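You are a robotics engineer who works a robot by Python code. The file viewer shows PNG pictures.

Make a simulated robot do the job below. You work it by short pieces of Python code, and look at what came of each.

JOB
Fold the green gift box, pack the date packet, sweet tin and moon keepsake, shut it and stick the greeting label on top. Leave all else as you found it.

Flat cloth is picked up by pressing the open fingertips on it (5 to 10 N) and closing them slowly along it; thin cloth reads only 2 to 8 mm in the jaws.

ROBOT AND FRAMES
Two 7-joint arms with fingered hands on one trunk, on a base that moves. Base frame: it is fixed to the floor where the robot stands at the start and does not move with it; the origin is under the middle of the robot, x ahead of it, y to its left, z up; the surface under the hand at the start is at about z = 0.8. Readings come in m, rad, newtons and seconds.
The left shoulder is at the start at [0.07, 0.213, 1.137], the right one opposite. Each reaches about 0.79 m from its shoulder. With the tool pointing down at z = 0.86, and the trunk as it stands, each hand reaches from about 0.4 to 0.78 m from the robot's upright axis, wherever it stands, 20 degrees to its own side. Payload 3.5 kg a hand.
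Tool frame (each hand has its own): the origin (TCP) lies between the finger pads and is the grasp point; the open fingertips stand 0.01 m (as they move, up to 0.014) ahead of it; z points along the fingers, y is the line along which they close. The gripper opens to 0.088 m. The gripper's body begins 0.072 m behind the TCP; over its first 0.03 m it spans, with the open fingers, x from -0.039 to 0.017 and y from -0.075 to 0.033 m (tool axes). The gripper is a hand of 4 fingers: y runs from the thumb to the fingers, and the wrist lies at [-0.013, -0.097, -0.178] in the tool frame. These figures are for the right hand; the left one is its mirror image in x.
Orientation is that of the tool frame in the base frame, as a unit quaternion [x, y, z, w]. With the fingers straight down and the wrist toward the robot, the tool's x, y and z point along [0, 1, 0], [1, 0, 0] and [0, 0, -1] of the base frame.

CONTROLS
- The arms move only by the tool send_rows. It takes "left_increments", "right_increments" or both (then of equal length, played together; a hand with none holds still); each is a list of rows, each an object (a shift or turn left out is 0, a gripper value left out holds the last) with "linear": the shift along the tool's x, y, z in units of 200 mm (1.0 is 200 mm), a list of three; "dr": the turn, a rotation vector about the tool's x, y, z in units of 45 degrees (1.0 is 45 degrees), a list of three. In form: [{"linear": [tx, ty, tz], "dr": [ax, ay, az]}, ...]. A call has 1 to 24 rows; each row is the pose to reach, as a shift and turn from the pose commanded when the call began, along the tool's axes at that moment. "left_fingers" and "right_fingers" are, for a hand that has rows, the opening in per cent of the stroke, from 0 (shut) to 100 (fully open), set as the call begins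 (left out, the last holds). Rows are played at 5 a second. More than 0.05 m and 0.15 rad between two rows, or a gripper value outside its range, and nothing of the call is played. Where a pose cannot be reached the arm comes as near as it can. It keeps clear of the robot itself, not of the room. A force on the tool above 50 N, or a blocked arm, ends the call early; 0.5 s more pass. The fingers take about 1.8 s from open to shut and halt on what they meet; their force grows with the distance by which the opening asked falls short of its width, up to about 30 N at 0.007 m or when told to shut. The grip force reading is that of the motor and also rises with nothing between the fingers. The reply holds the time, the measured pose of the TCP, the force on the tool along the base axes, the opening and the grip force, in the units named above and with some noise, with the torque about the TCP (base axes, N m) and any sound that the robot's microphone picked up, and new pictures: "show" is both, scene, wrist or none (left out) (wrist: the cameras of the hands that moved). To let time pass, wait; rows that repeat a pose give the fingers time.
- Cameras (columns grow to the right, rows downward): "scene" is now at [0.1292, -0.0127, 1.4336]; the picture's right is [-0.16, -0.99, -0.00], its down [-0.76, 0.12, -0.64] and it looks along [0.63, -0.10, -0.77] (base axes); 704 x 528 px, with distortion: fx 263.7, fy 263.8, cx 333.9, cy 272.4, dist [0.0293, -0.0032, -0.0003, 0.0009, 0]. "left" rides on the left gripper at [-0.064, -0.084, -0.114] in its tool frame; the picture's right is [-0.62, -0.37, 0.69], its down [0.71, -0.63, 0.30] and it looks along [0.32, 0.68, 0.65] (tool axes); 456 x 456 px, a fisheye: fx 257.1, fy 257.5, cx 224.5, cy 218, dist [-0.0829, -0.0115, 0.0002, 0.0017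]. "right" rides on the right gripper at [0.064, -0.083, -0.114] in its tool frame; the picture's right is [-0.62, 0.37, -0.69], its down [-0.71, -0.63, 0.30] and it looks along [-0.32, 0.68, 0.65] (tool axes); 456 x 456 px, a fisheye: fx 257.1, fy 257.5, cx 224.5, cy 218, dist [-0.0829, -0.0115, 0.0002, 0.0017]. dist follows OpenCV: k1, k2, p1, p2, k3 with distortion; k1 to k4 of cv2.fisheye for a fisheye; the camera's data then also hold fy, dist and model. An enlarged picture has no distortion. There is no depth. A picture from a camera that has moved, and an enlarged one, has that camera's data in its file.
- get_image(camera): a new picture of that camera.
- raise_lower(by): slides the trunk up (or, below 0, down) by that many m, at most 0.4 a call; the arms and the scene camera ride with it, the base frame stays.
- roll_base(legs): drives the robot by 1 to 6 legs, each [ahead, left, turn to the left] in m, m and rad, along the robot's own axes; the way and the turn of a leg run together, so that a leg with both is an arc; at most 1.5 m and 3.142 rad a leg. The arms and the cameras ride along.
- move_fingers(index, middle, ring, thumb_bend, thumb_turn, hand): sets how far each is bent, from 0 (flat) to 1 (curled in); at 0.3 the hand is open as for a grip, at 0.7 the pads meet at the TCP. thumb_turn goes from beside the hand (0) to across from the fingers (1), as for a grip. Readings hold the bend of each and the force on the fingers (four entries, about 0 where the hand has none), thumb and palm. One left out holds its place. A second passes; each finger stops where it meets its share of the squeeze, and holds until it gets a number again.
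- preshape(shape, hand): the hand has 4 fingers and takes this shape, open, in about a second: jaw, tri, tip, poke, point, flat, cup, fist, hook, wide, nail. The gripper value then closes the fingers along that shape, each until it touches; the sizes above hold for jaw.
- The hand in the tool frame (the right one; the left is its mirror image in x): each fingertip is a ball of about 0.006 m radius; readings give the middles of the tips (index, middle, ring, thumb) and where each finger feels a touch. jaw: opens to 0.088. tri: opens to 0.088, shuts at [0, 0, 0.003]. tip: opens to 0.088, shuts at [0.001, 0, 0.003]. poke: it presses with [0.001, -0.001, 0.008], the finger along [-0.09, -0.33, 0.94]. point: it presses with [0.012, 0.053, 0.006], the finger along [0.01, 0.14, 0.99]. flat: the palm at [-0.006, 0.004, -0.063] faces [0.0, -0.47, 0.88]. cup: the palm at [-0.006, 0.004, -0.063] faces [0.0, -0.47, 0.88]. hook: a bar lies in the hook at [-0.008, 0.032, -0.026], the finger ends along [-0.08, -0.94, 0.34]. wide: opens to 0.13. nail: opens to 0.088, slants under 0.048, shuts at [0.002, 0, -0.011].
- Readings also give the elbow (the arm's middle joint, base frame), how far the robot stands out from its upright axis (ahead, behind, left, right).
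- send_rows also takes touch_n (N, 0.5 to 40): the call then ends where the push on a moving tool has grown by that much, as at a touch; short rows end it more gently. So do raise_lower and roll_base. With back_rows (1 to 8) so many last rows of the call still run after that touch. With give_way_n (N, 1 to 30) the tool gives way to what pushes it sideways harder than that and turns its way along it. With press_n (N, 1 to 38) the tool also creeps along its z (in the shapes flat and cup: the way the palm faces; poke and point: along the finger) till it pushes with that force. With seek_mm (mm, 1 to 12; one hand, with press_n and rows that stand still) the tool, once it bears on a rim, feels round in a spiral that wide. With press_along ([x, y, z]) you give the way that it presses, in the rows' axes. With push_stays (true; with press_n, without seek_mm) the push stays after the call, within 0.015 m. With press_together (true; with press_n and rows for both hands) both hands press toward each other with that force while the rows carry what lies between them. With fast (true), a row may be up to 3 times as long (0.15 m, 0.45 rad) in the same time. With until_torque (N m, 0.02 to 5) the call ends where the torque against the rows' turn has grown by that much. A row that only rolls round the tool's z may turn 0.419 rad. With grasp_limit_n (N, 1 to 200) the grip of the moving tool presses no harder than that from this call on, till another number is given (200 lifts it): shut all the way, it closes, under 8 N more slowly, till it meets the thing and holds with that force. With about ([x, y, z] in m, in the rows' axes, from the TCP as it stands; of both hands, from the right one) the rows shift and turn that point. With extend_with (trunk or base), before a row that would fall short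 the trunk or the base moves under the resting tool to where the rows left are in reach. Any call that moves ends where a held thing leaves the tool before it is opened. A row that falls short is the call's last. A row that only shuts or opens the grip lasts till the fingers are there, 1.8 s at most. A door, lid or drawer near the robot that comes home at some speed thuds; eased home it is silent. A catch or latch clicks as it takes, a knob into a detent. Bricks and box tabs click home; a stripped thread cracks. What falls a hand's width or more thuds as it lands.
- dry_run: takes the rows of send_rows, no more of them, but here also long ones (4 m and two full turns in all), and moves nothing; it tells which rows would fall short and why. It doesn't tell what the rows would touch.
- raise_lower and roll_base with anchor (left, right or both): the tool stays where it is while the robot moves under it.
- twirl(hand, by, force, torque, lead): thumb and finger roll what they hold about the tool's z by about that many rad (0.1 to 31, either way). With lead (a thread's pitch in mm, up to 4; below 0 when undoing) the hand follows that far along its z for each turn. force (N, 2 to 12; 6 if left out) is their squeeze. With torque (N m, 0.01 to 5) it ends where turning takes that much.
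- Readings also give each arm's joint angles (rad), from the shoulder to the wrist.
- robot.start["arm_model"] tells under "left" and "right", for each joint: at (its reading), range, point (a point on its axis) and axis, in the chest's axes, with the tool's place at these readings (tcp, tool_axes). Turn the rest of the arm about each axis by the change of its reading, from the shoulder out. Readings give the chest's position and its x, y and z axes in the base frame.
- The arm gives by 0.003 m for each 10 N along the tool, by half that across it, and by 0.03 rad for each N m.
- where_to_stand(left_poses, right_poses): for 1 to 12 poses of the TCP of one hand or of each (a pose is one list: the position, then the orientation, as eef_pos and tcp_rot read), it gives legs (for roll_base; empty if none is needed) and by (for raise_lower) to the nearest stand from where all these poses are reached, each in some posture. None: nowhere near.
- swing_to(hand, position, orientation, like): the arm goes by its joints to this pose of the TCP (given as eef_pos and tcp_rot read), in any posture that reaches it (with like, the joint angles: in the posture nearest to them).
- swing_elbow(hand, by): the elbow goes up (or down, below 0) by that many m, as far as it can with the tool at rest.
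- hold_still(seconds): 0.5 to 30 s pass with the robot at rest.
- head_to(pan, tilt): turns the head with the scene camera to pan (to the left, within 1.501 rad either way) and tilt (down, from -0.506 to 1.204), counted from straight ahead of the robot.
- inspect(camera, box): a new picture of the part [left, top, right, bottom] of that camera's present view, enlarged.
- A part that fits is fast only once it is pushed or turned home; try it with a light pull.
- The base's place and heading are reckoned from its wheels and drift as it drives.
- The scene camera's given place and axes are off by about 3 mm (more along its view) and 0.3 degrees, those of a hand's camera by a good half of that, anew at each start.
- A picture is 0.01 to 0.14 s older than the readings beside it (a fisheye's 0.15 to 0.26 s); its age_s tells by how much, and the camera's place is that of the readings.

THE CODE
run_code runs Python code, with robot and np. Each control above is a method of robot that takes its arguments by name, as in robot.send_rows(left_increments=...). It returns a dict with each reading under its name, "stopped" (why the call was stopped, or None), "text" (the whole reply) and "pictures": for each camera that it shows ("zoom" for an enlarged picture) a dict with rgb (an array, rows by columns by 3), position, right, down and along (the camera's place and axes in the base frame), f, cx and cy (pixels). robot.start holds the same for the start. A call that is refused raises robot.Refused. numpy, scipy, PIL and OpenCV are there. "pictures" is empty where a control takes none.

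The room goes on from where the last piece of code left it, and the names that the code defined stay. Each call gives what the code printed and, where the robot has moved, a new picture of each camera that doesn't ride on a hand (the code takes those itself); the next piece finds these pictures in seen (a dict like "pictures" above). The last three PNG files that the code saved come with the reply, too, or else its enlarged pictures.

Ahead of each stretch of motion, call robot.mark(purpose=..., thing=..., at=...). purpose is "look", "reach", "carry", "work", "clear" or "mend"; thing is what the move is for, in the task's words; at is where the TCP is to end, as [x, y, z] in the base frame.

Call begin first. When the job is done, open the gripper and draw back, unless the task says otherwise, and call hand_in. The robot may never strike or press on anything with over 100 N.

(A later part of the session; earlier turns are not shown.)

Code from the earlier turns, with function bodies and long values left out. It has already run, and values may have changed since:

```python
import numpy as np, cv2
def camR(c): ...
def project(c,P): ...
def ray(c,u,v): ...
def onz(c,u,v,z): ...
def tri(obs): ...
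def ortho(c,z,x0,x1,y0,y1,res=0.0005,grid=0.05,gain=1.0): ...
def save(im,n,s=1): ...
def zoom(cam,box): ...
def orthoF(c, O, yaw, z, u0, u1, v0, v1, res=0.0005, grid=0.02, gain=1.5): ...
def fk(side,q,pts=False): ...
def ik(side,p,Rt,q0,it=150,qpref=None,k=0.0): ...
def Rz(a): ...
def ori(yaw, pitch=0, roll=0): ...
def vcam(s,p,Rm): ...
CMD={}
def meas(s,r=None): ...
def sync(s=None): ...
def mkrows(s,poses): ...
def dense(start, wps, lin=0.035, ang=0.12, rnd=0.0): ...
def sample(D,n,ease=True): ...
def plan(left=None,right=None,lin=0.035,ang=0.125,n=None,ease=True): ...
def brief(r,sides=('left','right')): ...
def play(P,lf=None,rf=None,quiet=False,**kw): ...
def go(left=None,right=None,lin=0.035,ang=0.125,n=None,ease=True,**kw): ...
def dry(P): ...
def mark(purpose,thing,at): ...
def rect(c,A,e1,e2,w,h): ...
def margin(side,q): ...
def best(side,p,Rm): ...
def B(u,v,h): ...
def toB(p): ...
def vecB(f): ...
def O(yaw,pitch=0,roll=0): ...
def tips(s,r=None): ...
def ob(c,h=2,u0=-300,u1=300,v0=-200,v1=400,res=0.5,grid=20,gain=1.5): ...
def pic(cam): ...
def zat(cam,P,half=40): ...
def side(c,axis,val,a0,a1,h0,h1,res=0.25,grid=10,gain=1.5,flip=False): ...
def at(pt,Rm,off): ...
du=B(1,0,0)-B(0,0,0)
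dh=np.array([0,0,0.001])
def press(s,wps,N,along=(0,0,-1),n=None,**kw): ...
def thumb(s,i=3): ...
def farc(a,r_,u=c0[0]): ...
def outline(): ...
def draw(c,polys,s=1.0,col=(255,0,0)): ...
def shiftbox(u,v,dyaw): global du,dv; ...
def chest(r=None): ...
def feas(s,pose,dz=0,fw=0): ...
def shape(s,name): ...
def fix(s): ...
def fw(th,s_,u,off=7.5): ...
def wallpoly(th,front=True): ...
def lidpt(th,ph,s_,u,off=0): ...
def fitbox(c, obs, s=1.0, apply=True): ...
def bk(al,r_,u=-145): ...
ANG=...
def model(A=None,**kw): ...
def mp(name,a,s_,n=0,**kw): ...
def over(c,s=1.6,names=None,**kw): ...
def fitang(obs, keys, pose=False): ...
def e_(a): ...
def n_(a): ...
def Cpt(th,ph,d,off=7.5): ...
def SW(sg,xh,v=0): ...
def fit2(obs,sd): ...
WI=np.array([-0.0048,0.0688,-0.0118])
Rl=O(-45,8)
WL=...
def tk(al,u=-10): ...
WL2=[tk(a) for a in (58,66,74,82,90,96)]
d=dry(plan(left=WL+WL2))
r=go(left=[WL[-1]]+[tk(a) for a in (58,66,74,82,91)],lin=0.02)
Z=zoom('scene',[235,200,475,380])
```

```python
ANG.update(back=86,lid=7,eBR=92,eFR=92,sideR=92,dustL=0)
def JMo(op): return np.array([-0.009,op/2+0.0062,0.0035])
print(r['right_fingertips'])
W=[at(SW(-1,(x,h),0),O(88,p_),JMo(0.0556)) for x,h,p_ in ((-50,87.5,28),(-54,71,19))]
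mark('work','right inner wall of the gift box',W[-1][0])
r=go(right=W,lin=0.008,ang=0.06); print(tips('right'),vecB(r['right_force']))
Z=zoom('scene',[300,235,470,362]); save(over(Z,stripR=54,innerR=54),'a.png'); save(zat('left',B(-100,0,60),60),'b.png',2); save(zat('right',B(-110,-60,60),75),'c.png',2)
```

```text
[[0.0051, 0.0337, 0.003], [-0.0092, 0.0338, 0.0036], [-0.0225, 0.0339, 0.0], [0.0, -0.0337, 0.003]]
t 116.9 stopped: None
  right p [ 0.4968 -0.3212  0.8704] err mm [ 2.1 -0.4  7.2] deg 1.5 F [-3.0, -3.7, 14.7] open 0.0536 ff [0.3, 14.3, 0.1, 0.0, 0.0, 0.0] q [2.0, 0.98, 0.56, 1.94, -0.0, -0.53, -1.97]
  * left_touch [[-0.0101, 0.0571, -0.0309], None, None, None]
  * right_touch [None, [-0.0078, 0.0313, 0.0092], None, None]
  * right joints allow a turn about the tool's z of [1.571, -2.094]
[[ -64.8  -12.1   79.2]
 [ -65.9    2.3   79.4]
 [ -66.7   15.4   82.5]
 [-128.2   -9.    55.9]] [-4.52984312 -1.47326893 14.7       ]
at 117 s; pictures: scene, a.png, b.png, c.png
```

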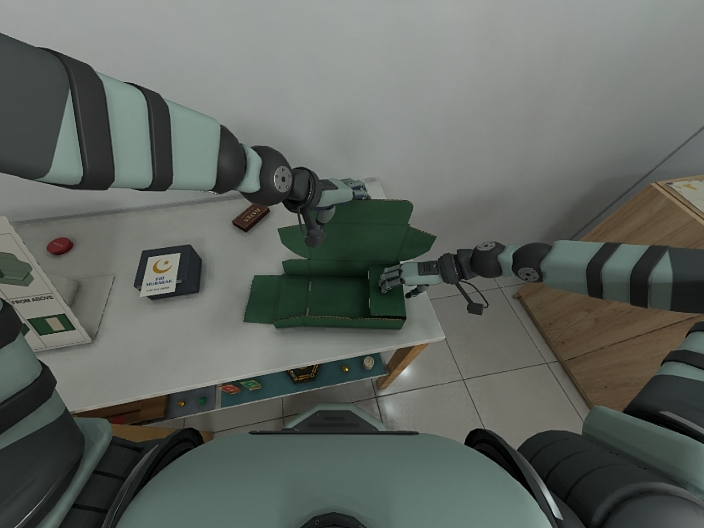

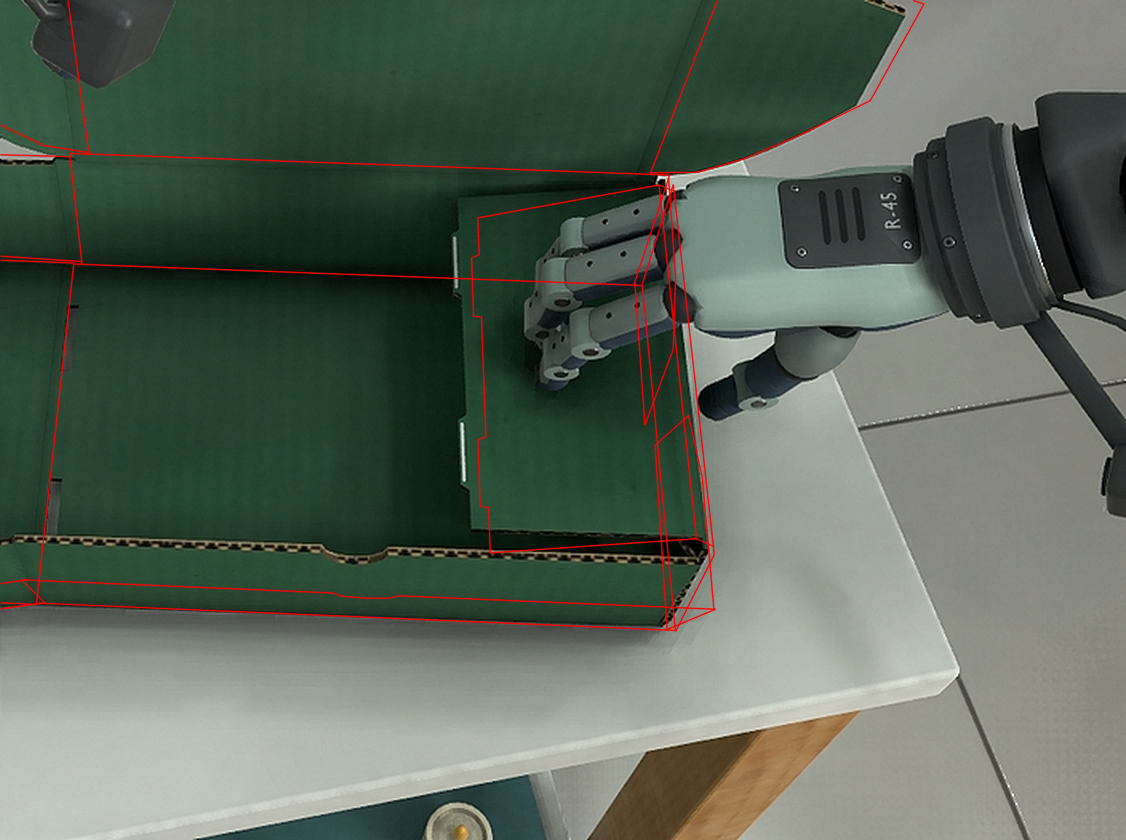

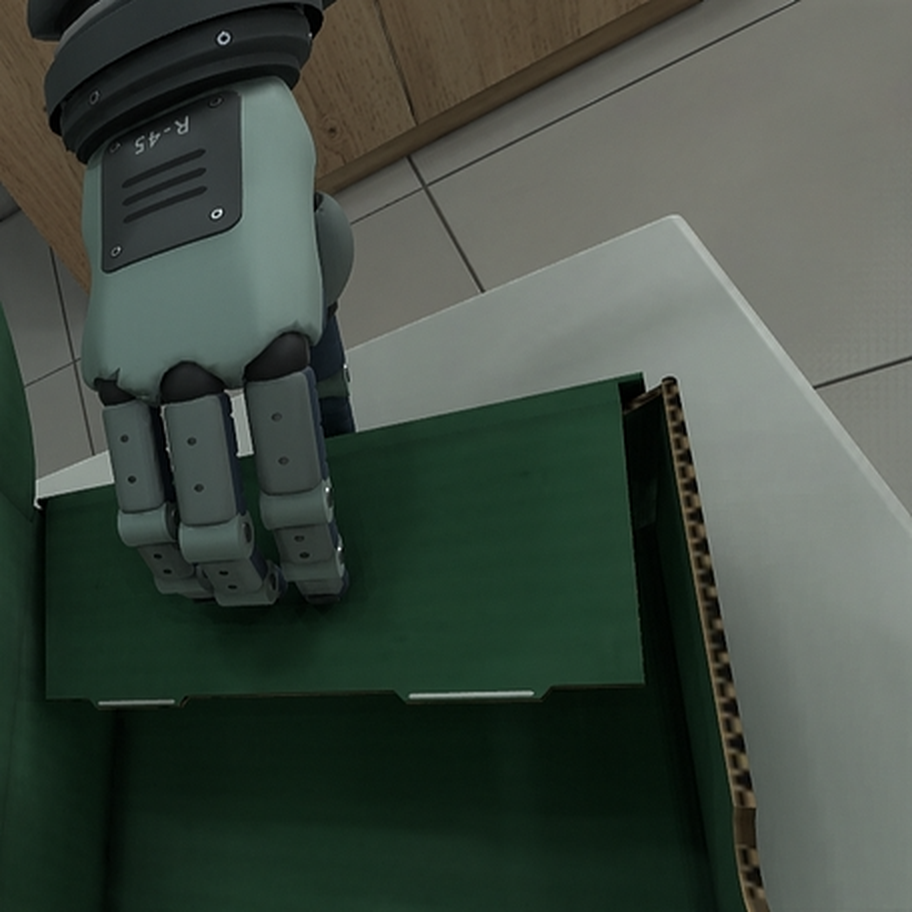

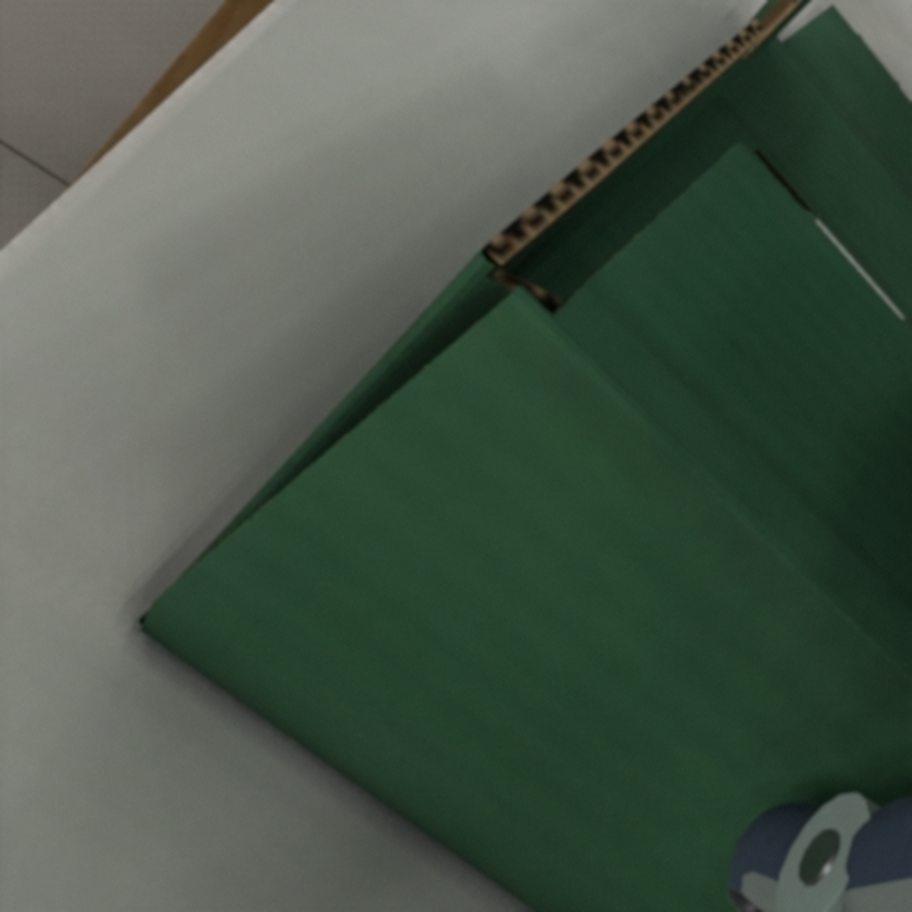

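```python
shiftbox(3,0,0)
W=[at(SW(-1,(x,h),0),O(88,p_),JMo(0.0556)) for x,h,p_ in ((-46,78,21),(-42,84,24))]
mark('work','right inner wall of the gift box',W[-1][0])
r=go(right=W,lin=0.006,ang=0.06); print(tips('right'),vecB(r['right_force']))
Z=zoom('scene',[300,235,470,362]); save(over(Z,stripR=47,innerR=47,sideR=88,front=82),'a.png'); save(zat('left',B(-100,0,60),60),'b.png',2); save(zat('right',B(-110,-60,60),75),'c.png',2)
```

```text
{'O': array([ 0.54040619, -0.23015954]), 'yaw': np.float64(-21.01911210034999), 'z': 0.8}
t 118.6 stopped: None
  right p [ 0.4941 -0.3289  0.8743] err mm [ 2.3 -0.5  0.9] deg 0.3 F [-0.7, 0.1, 2.0] open 0.0542 ff [0.0, 2.5, 0.0, 0.0, 0.0, 0.0] q [1.98, 1.03, 0.56, 1.91, -0.04, -0.61, -1.98]
  * right_touch [None, [-0.0098, 0.0325, 0.0097], None, None]
  * right joints allow a turn about the tool's z of [1.571, -2.094]
[[ -76.6  -11.9   85.2]
 [ -77.9    3.4   85.8]
 [ -78.6   15.6   88.2]
 [-138.3   -8.7   57.9]] [-0.15772946 -0.68929052  2.        ]
at 119 s; pictures: scene, a.png, b.png, c.png
```

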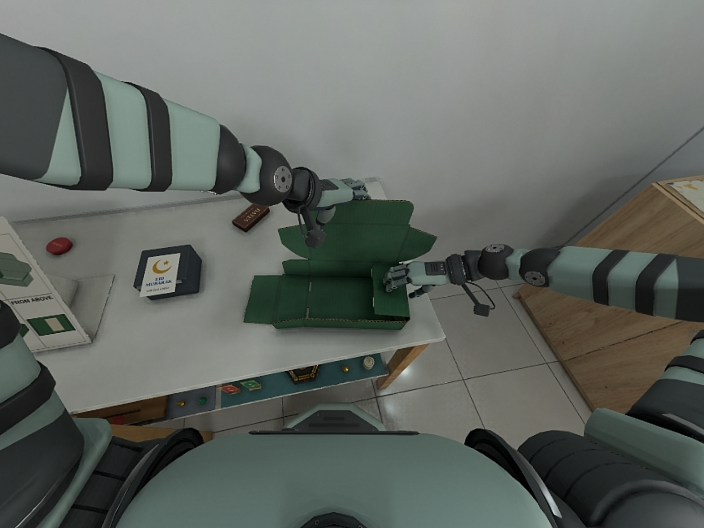

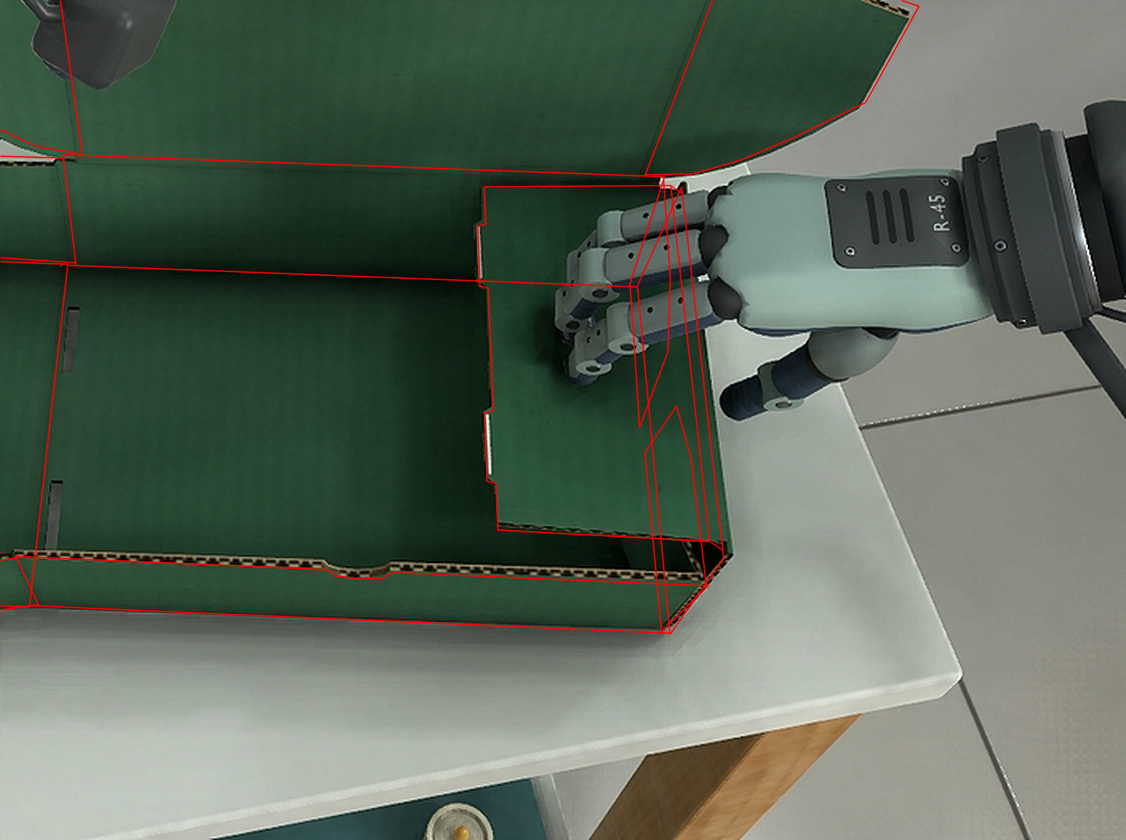

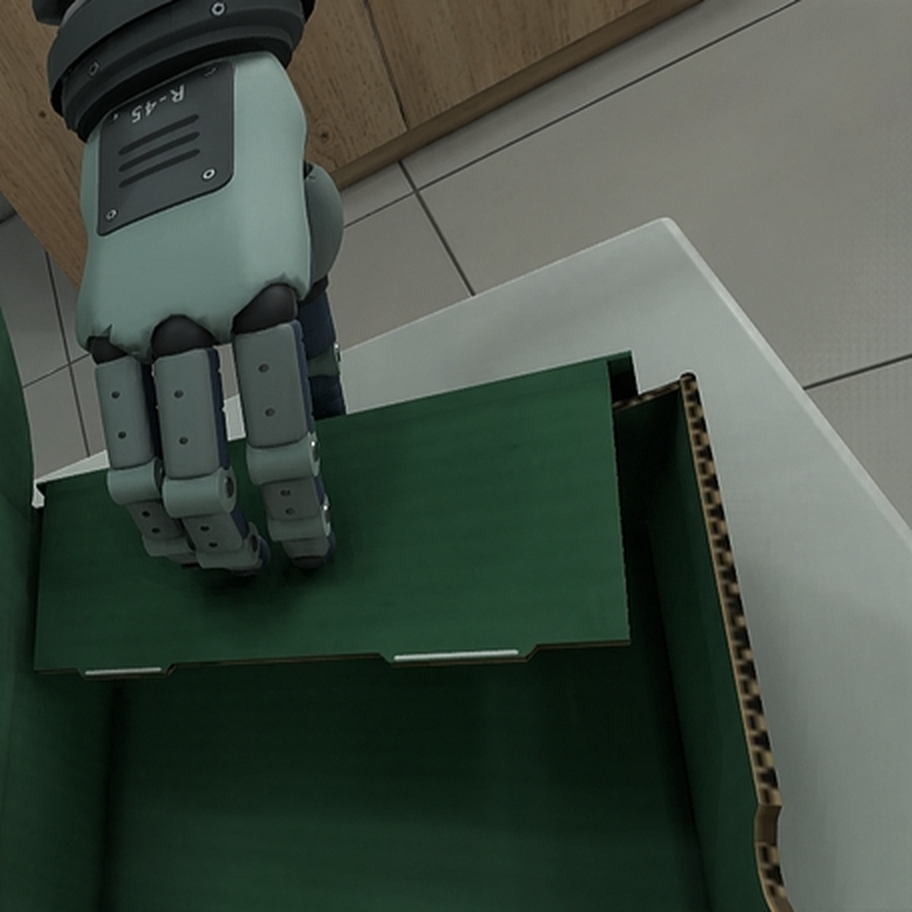

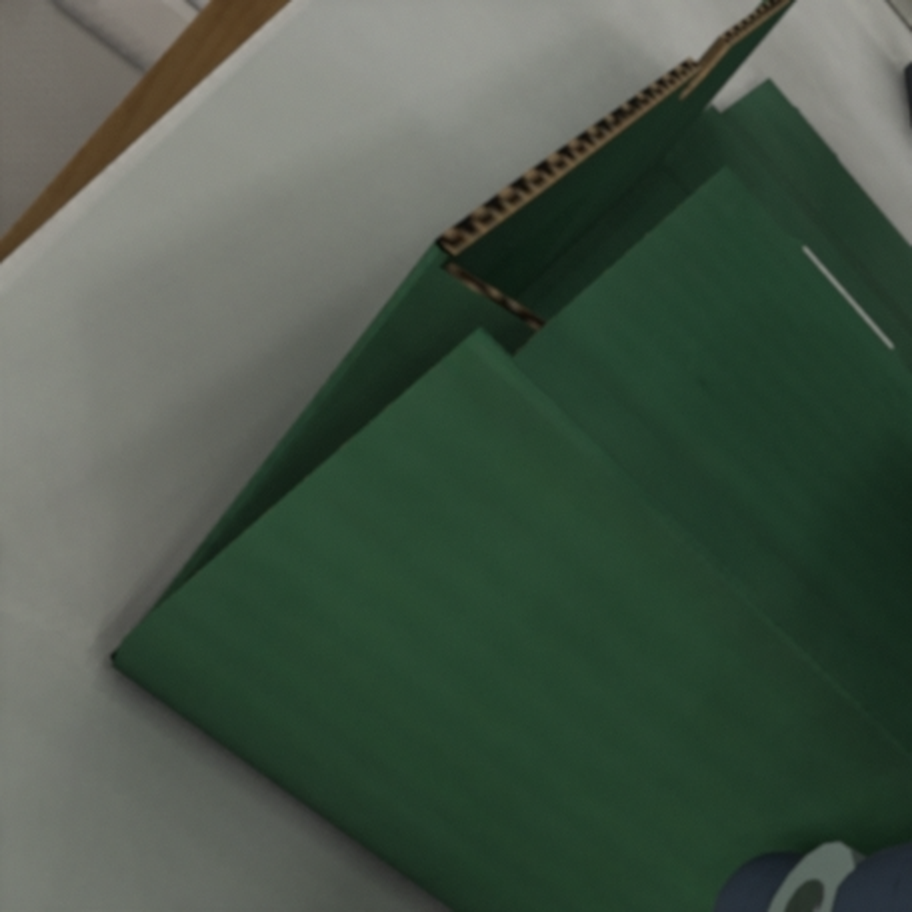

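```python
Za=Z; Zb=zat('left',B(-110,-65,70),28); Zc=zat('right',B(-110,-65,70),40); Zd=zat('scene',B(-110,-65,70),25)
kw=dict(stripR=47,innerR=47,sideR=86,front=83,eFR=103,names=['eFR','front','sideR','stripR','innerR'])
save(over(Zb,2,**kw),'b.png'); save(over(Zc,2,**kw),'c.png'); save(over(Zd,1.5,**kw),'a.png')
```

```text
at 119 s; pictures: b.png, c.png, a.png
```

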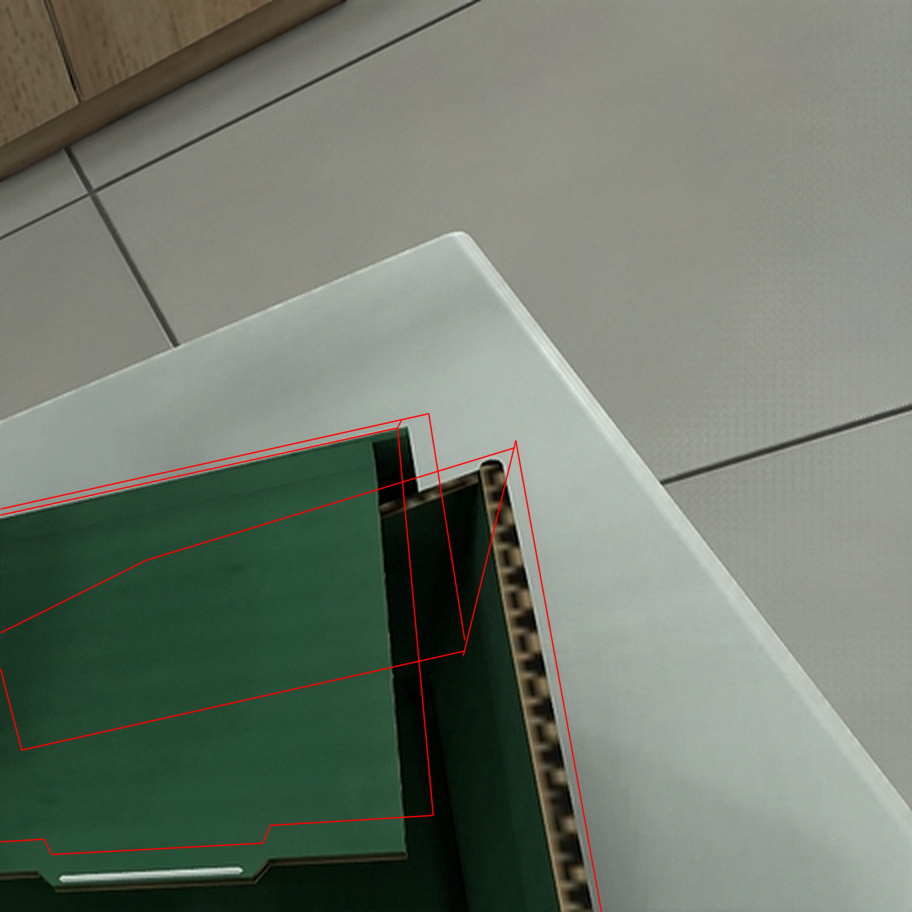

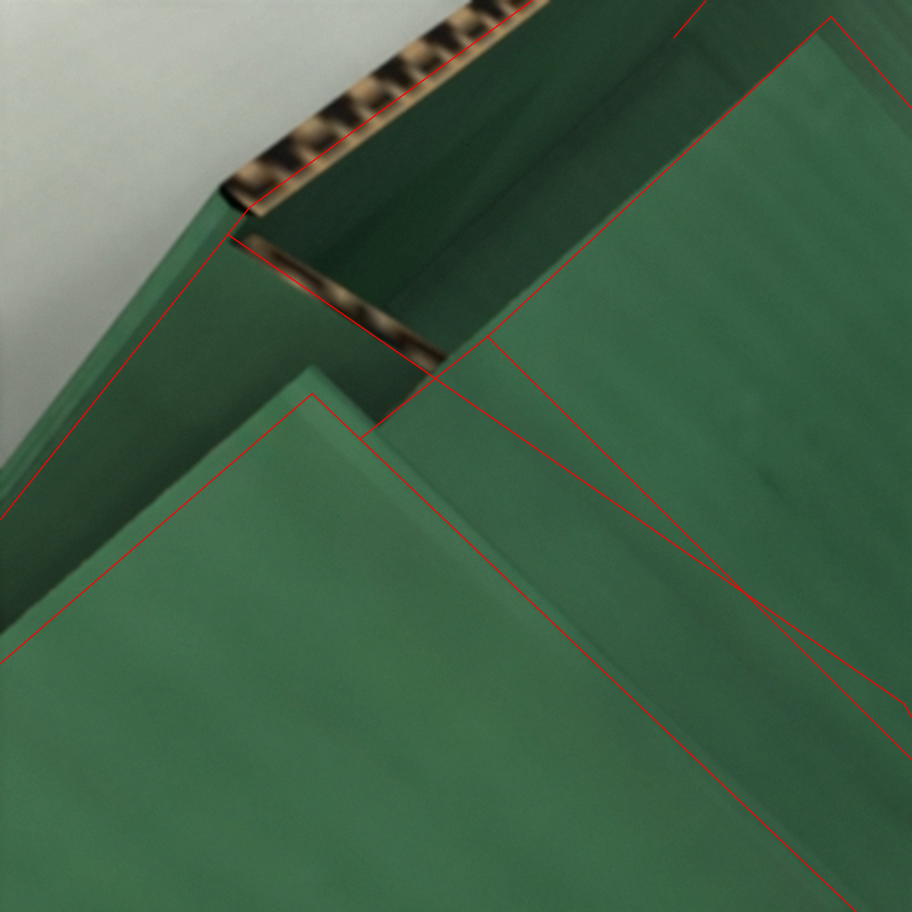

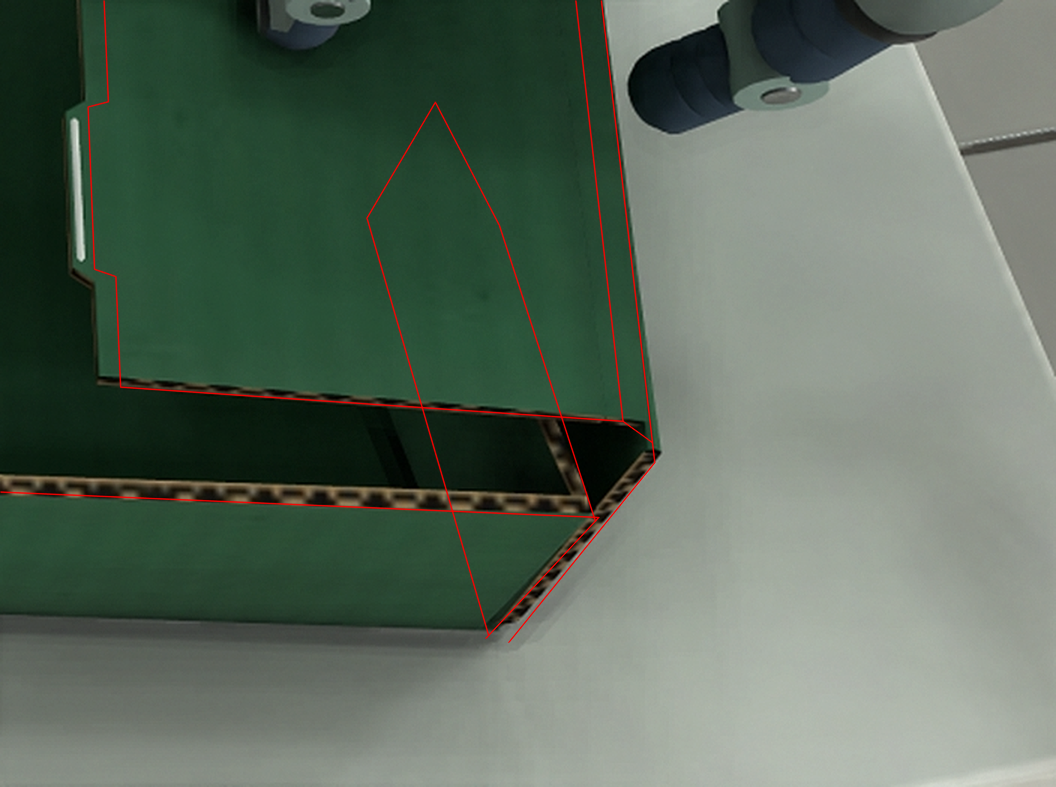

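```python
ANG.update(stripR=80,innerR=12,sideR=88,front=83,eFR=106)
fix('right')
W=[at(SW(-1,(x,h),-6),O(88,p_),JMo(0.064)) for x,h,p_ in ((-55,84,23),(-58,76,19),(-58,66,14))]
mark('work','right inner wall of the gift box',W[-1][0])
r=go(right=W,lin=0.006,ang=0.05,rf=73); print(tips('right'),vecB(r['right_force']))
def trio(P=None,half=(40,40,55),**kw):
    P=B(-105,-45,65) if P is None else P
    save(zat('scene',P,half[0]),'a.png',1.5); save(zat('left',P,half[1]),'b.png',2); save(zat('right',P,half[2]),'c.png',2)
trio()
```

```text
t 120.5 stopped: None
  right p [ 0.49   -0.3161  0.8648] err mm [0.2 0.2 4.6] deg 1.5 F [-1.3, -3.1, 15.8] open 0.0656 ff [1.9, 12.2, 0.1, 0.1, 0.1, 0.0] q [2.03, 0.96, 0.57, 1.99, 0.09, -0.45, -1.96]
  * left_touch [[-0.0093, 0.0556, -0.0318], None, None, None]
  * right_touch [[0.0057, 0.0357, 0.0069], [-0.0088, 0.0412, 0.01], None, None]
  * right joints allow a turn about the tool's z of [1.396, -1.92]
[[ -60.8  -20.4   72. ]
 [ -59.6   -5.3   72.6]
 [ -62.6    7.4   74.8]
 [-134.6  -16.7   51.6]] [-3.36001173 -0.10159312 15.8       ]
at 121 s; pictures: scene, a.png, b.png, c.png
```

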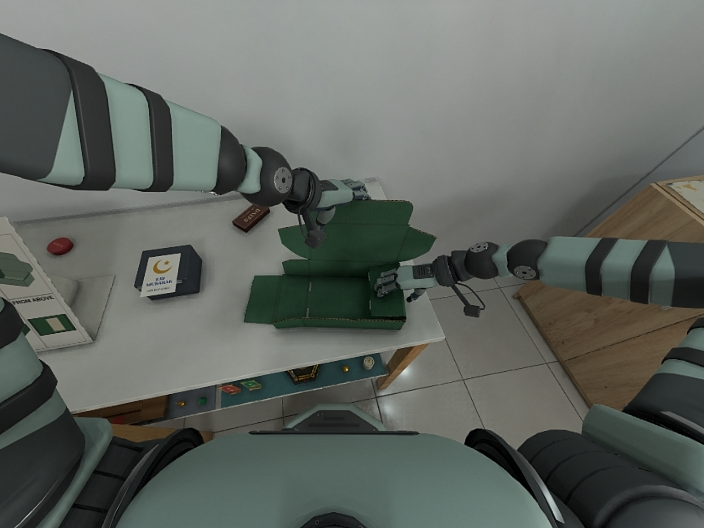

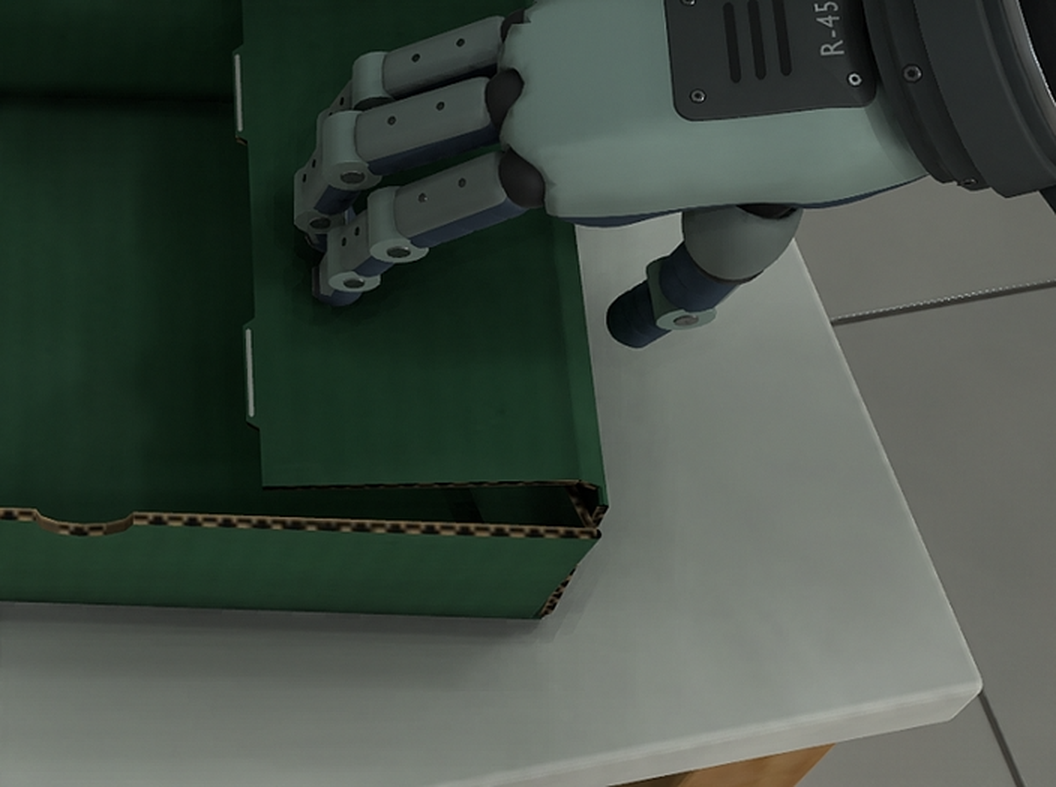

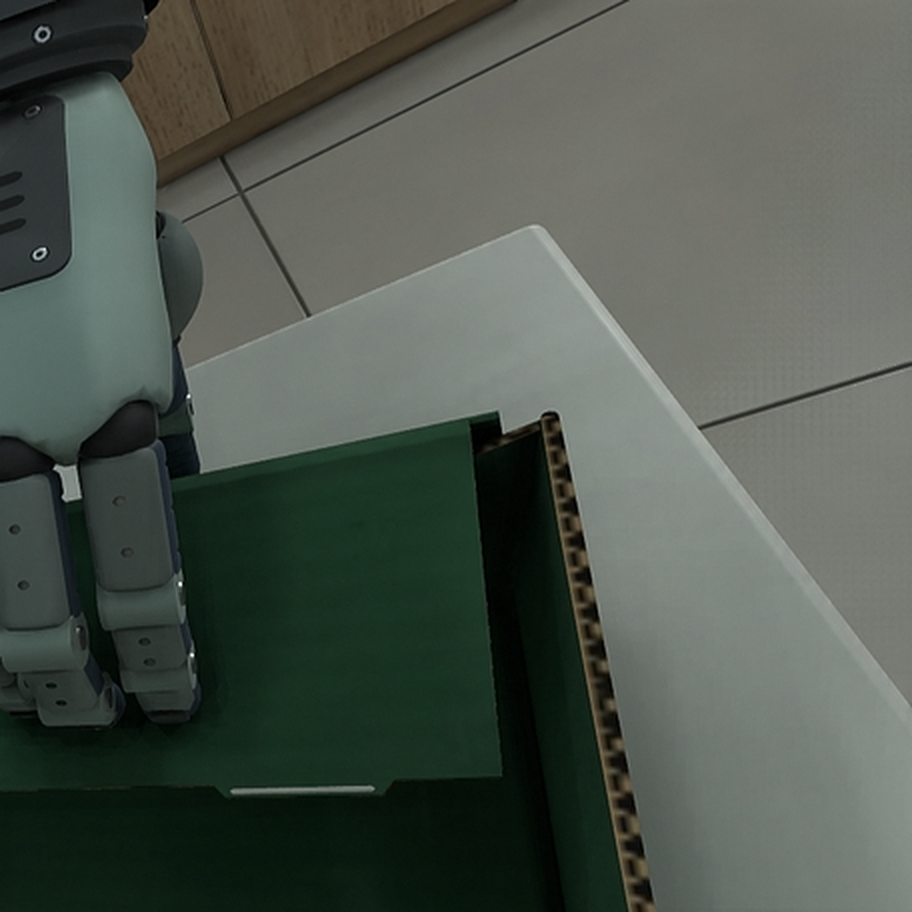

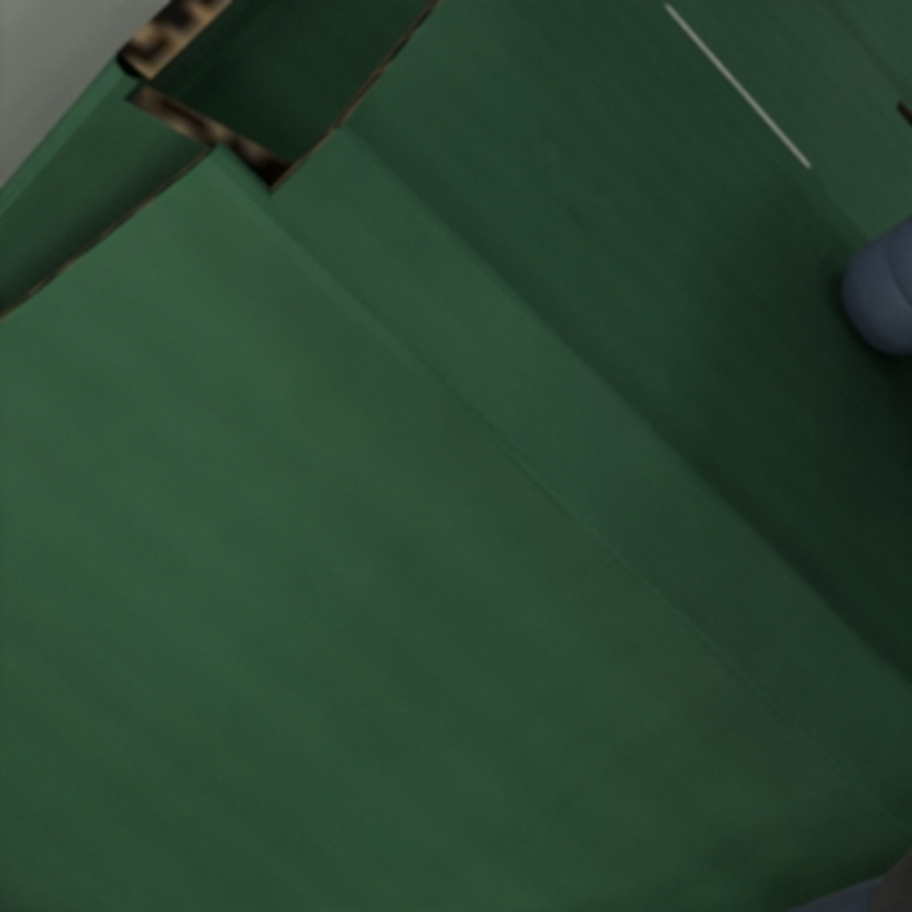

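```python
W=[at(SW(-1,(x,h),-6),O(88,p_),JMo(0.064)) for x,h,p_ in ((-55,58,10),)]
r=go(right=W,n=4); print(tips('right'),vecB(r['right_force']))
trio()
```

```text
t 122.2 stopped: None
  right p [ 0.4895 -0.3176  0.865 ] err mm [ 0.9  1.8 10.2] deg 2.1 F [-1.3, -1.0, 21.9] open 0.0647 ff [1.5, 18.4, 0.0, 0.1, 0.0, 0.0] q [2.06, 0.92, 0.56, 2.0, 0.13, -0.42, -1.95]
  * left_touch [[-0.0094, 0.0553, -0.0306], None, None, None]
  * right_touch [[0.0048, 0.0365, 0.0072], [-0.0092, 0.041, 0.0105], None, None]
  * right joints allow a turn about the tool's z of [1.396, -1.92]
[[ -62.1  -20.4   69.9]
 [ -61.1   -6.7   70.1]
 [ -63.5    7.4   72.8]
 [-136.9  -16.5   54. ]] [-1.39974398 -0.85481974 21.9       ]
at 122 s; pictures: scene, a.png, b.png, c.png
```

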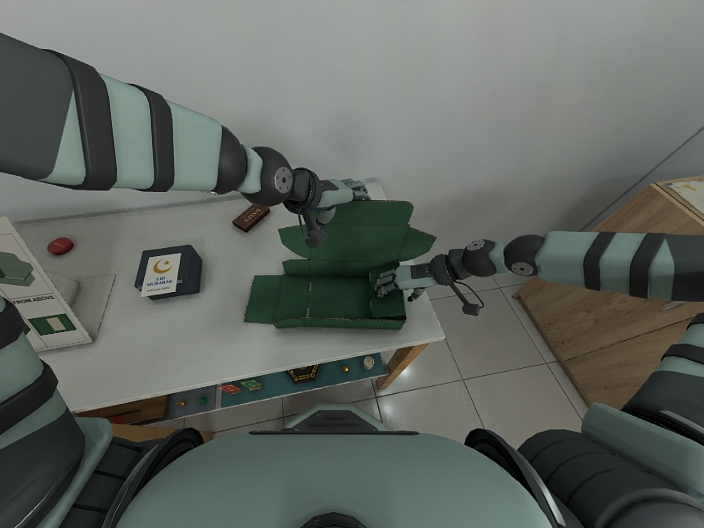

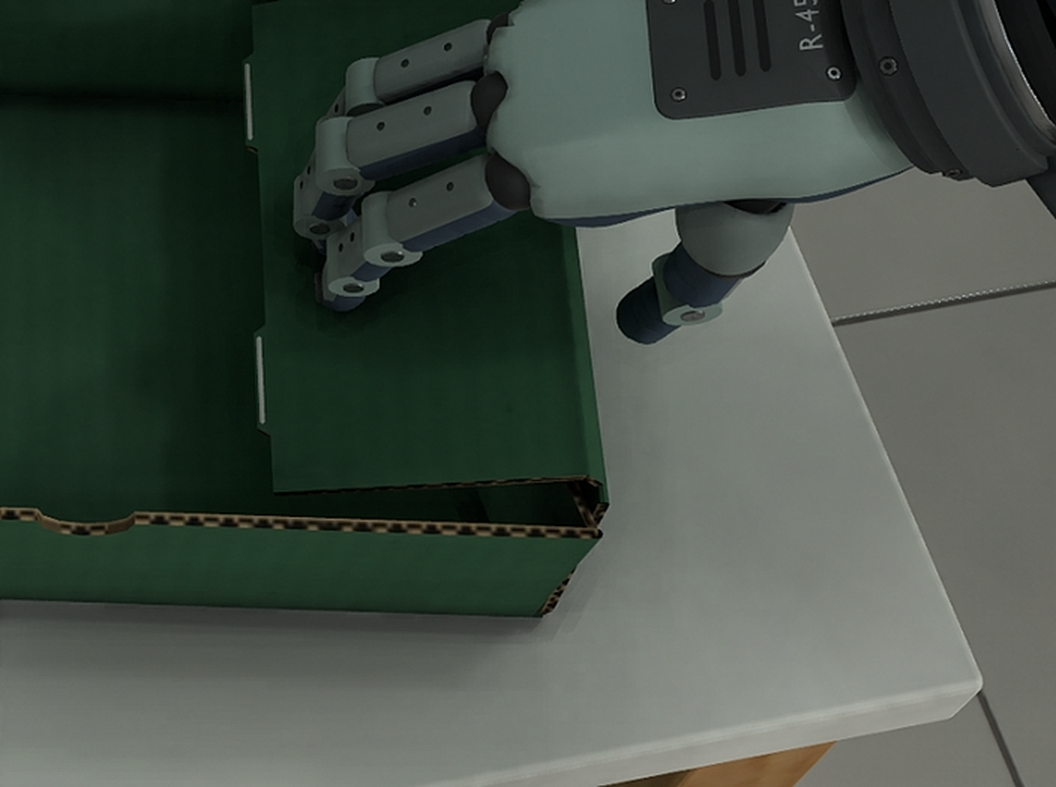

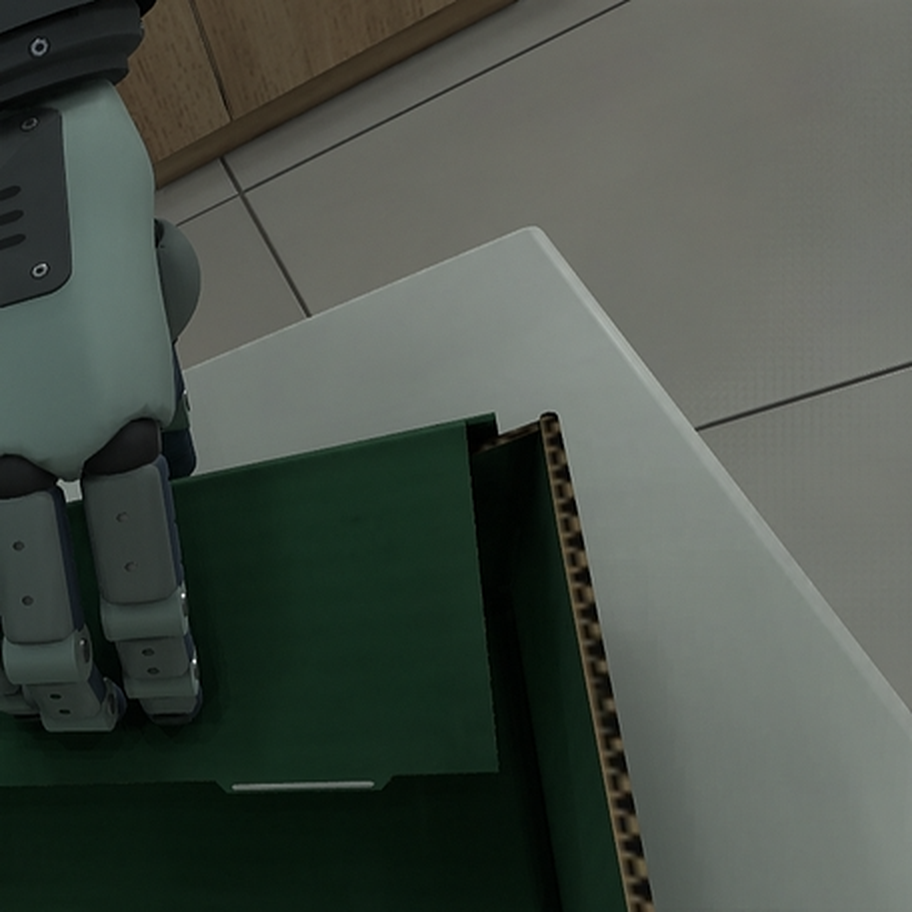

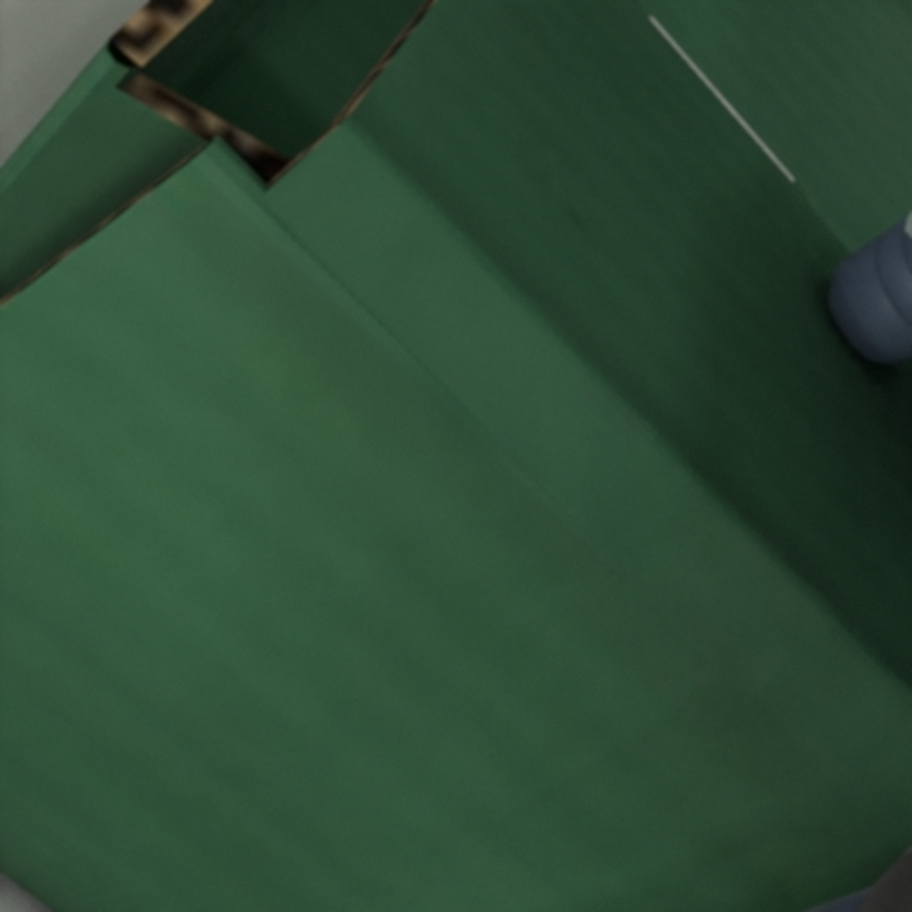

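```python
W=[at(SW(-1,(x,h),-4),O(88,p_),JMo(0.064)) for x,h,p_ in ((-54,76,16),(-48,90,23),(-36,108,28),(-28,115,29))]
mark('mend','right inner wall of the gift box',W[-1][0])
r=go(right=W,lin=0.011,ang=0.07); print(tips('right'),vecB(r['right_force']))
trio(B(-105,0,65),half=(55,62,75))
```

```text
t 124.8 stopped: None
  right p [ 0.48   -0.3424  0.9003] err mm [-2.   0.1  0.8] deg 0.2 F [-0.4, -0.2, 0.7] open 0.0647 ff [0.0, 0.0, 0.0, 0.1, 0.5, 0.0] q [2.04, 1.14, 0.56, 1.93, -0.02, -0.71, -2.0]
  * left_touch [[-0.0099, 0.0553, -0.0306], None, None, None]
  * right_touch [None, None, None, [-0.0002, -0.0387, 0.008]]
  * right joints allow a turn about the tool's z of [5.411, -1.92]
[[ -91.7  -20.4  116.1]
 [ -92.4   -6.8  115.7]
 [ -93.9    7.4  118.3]
 [-158.6  -16.6   78.9]] [-0.3301639  -0.30164847  0.7       ]
at 125 s; pictures: scene, a.png, b.png, c.png
```

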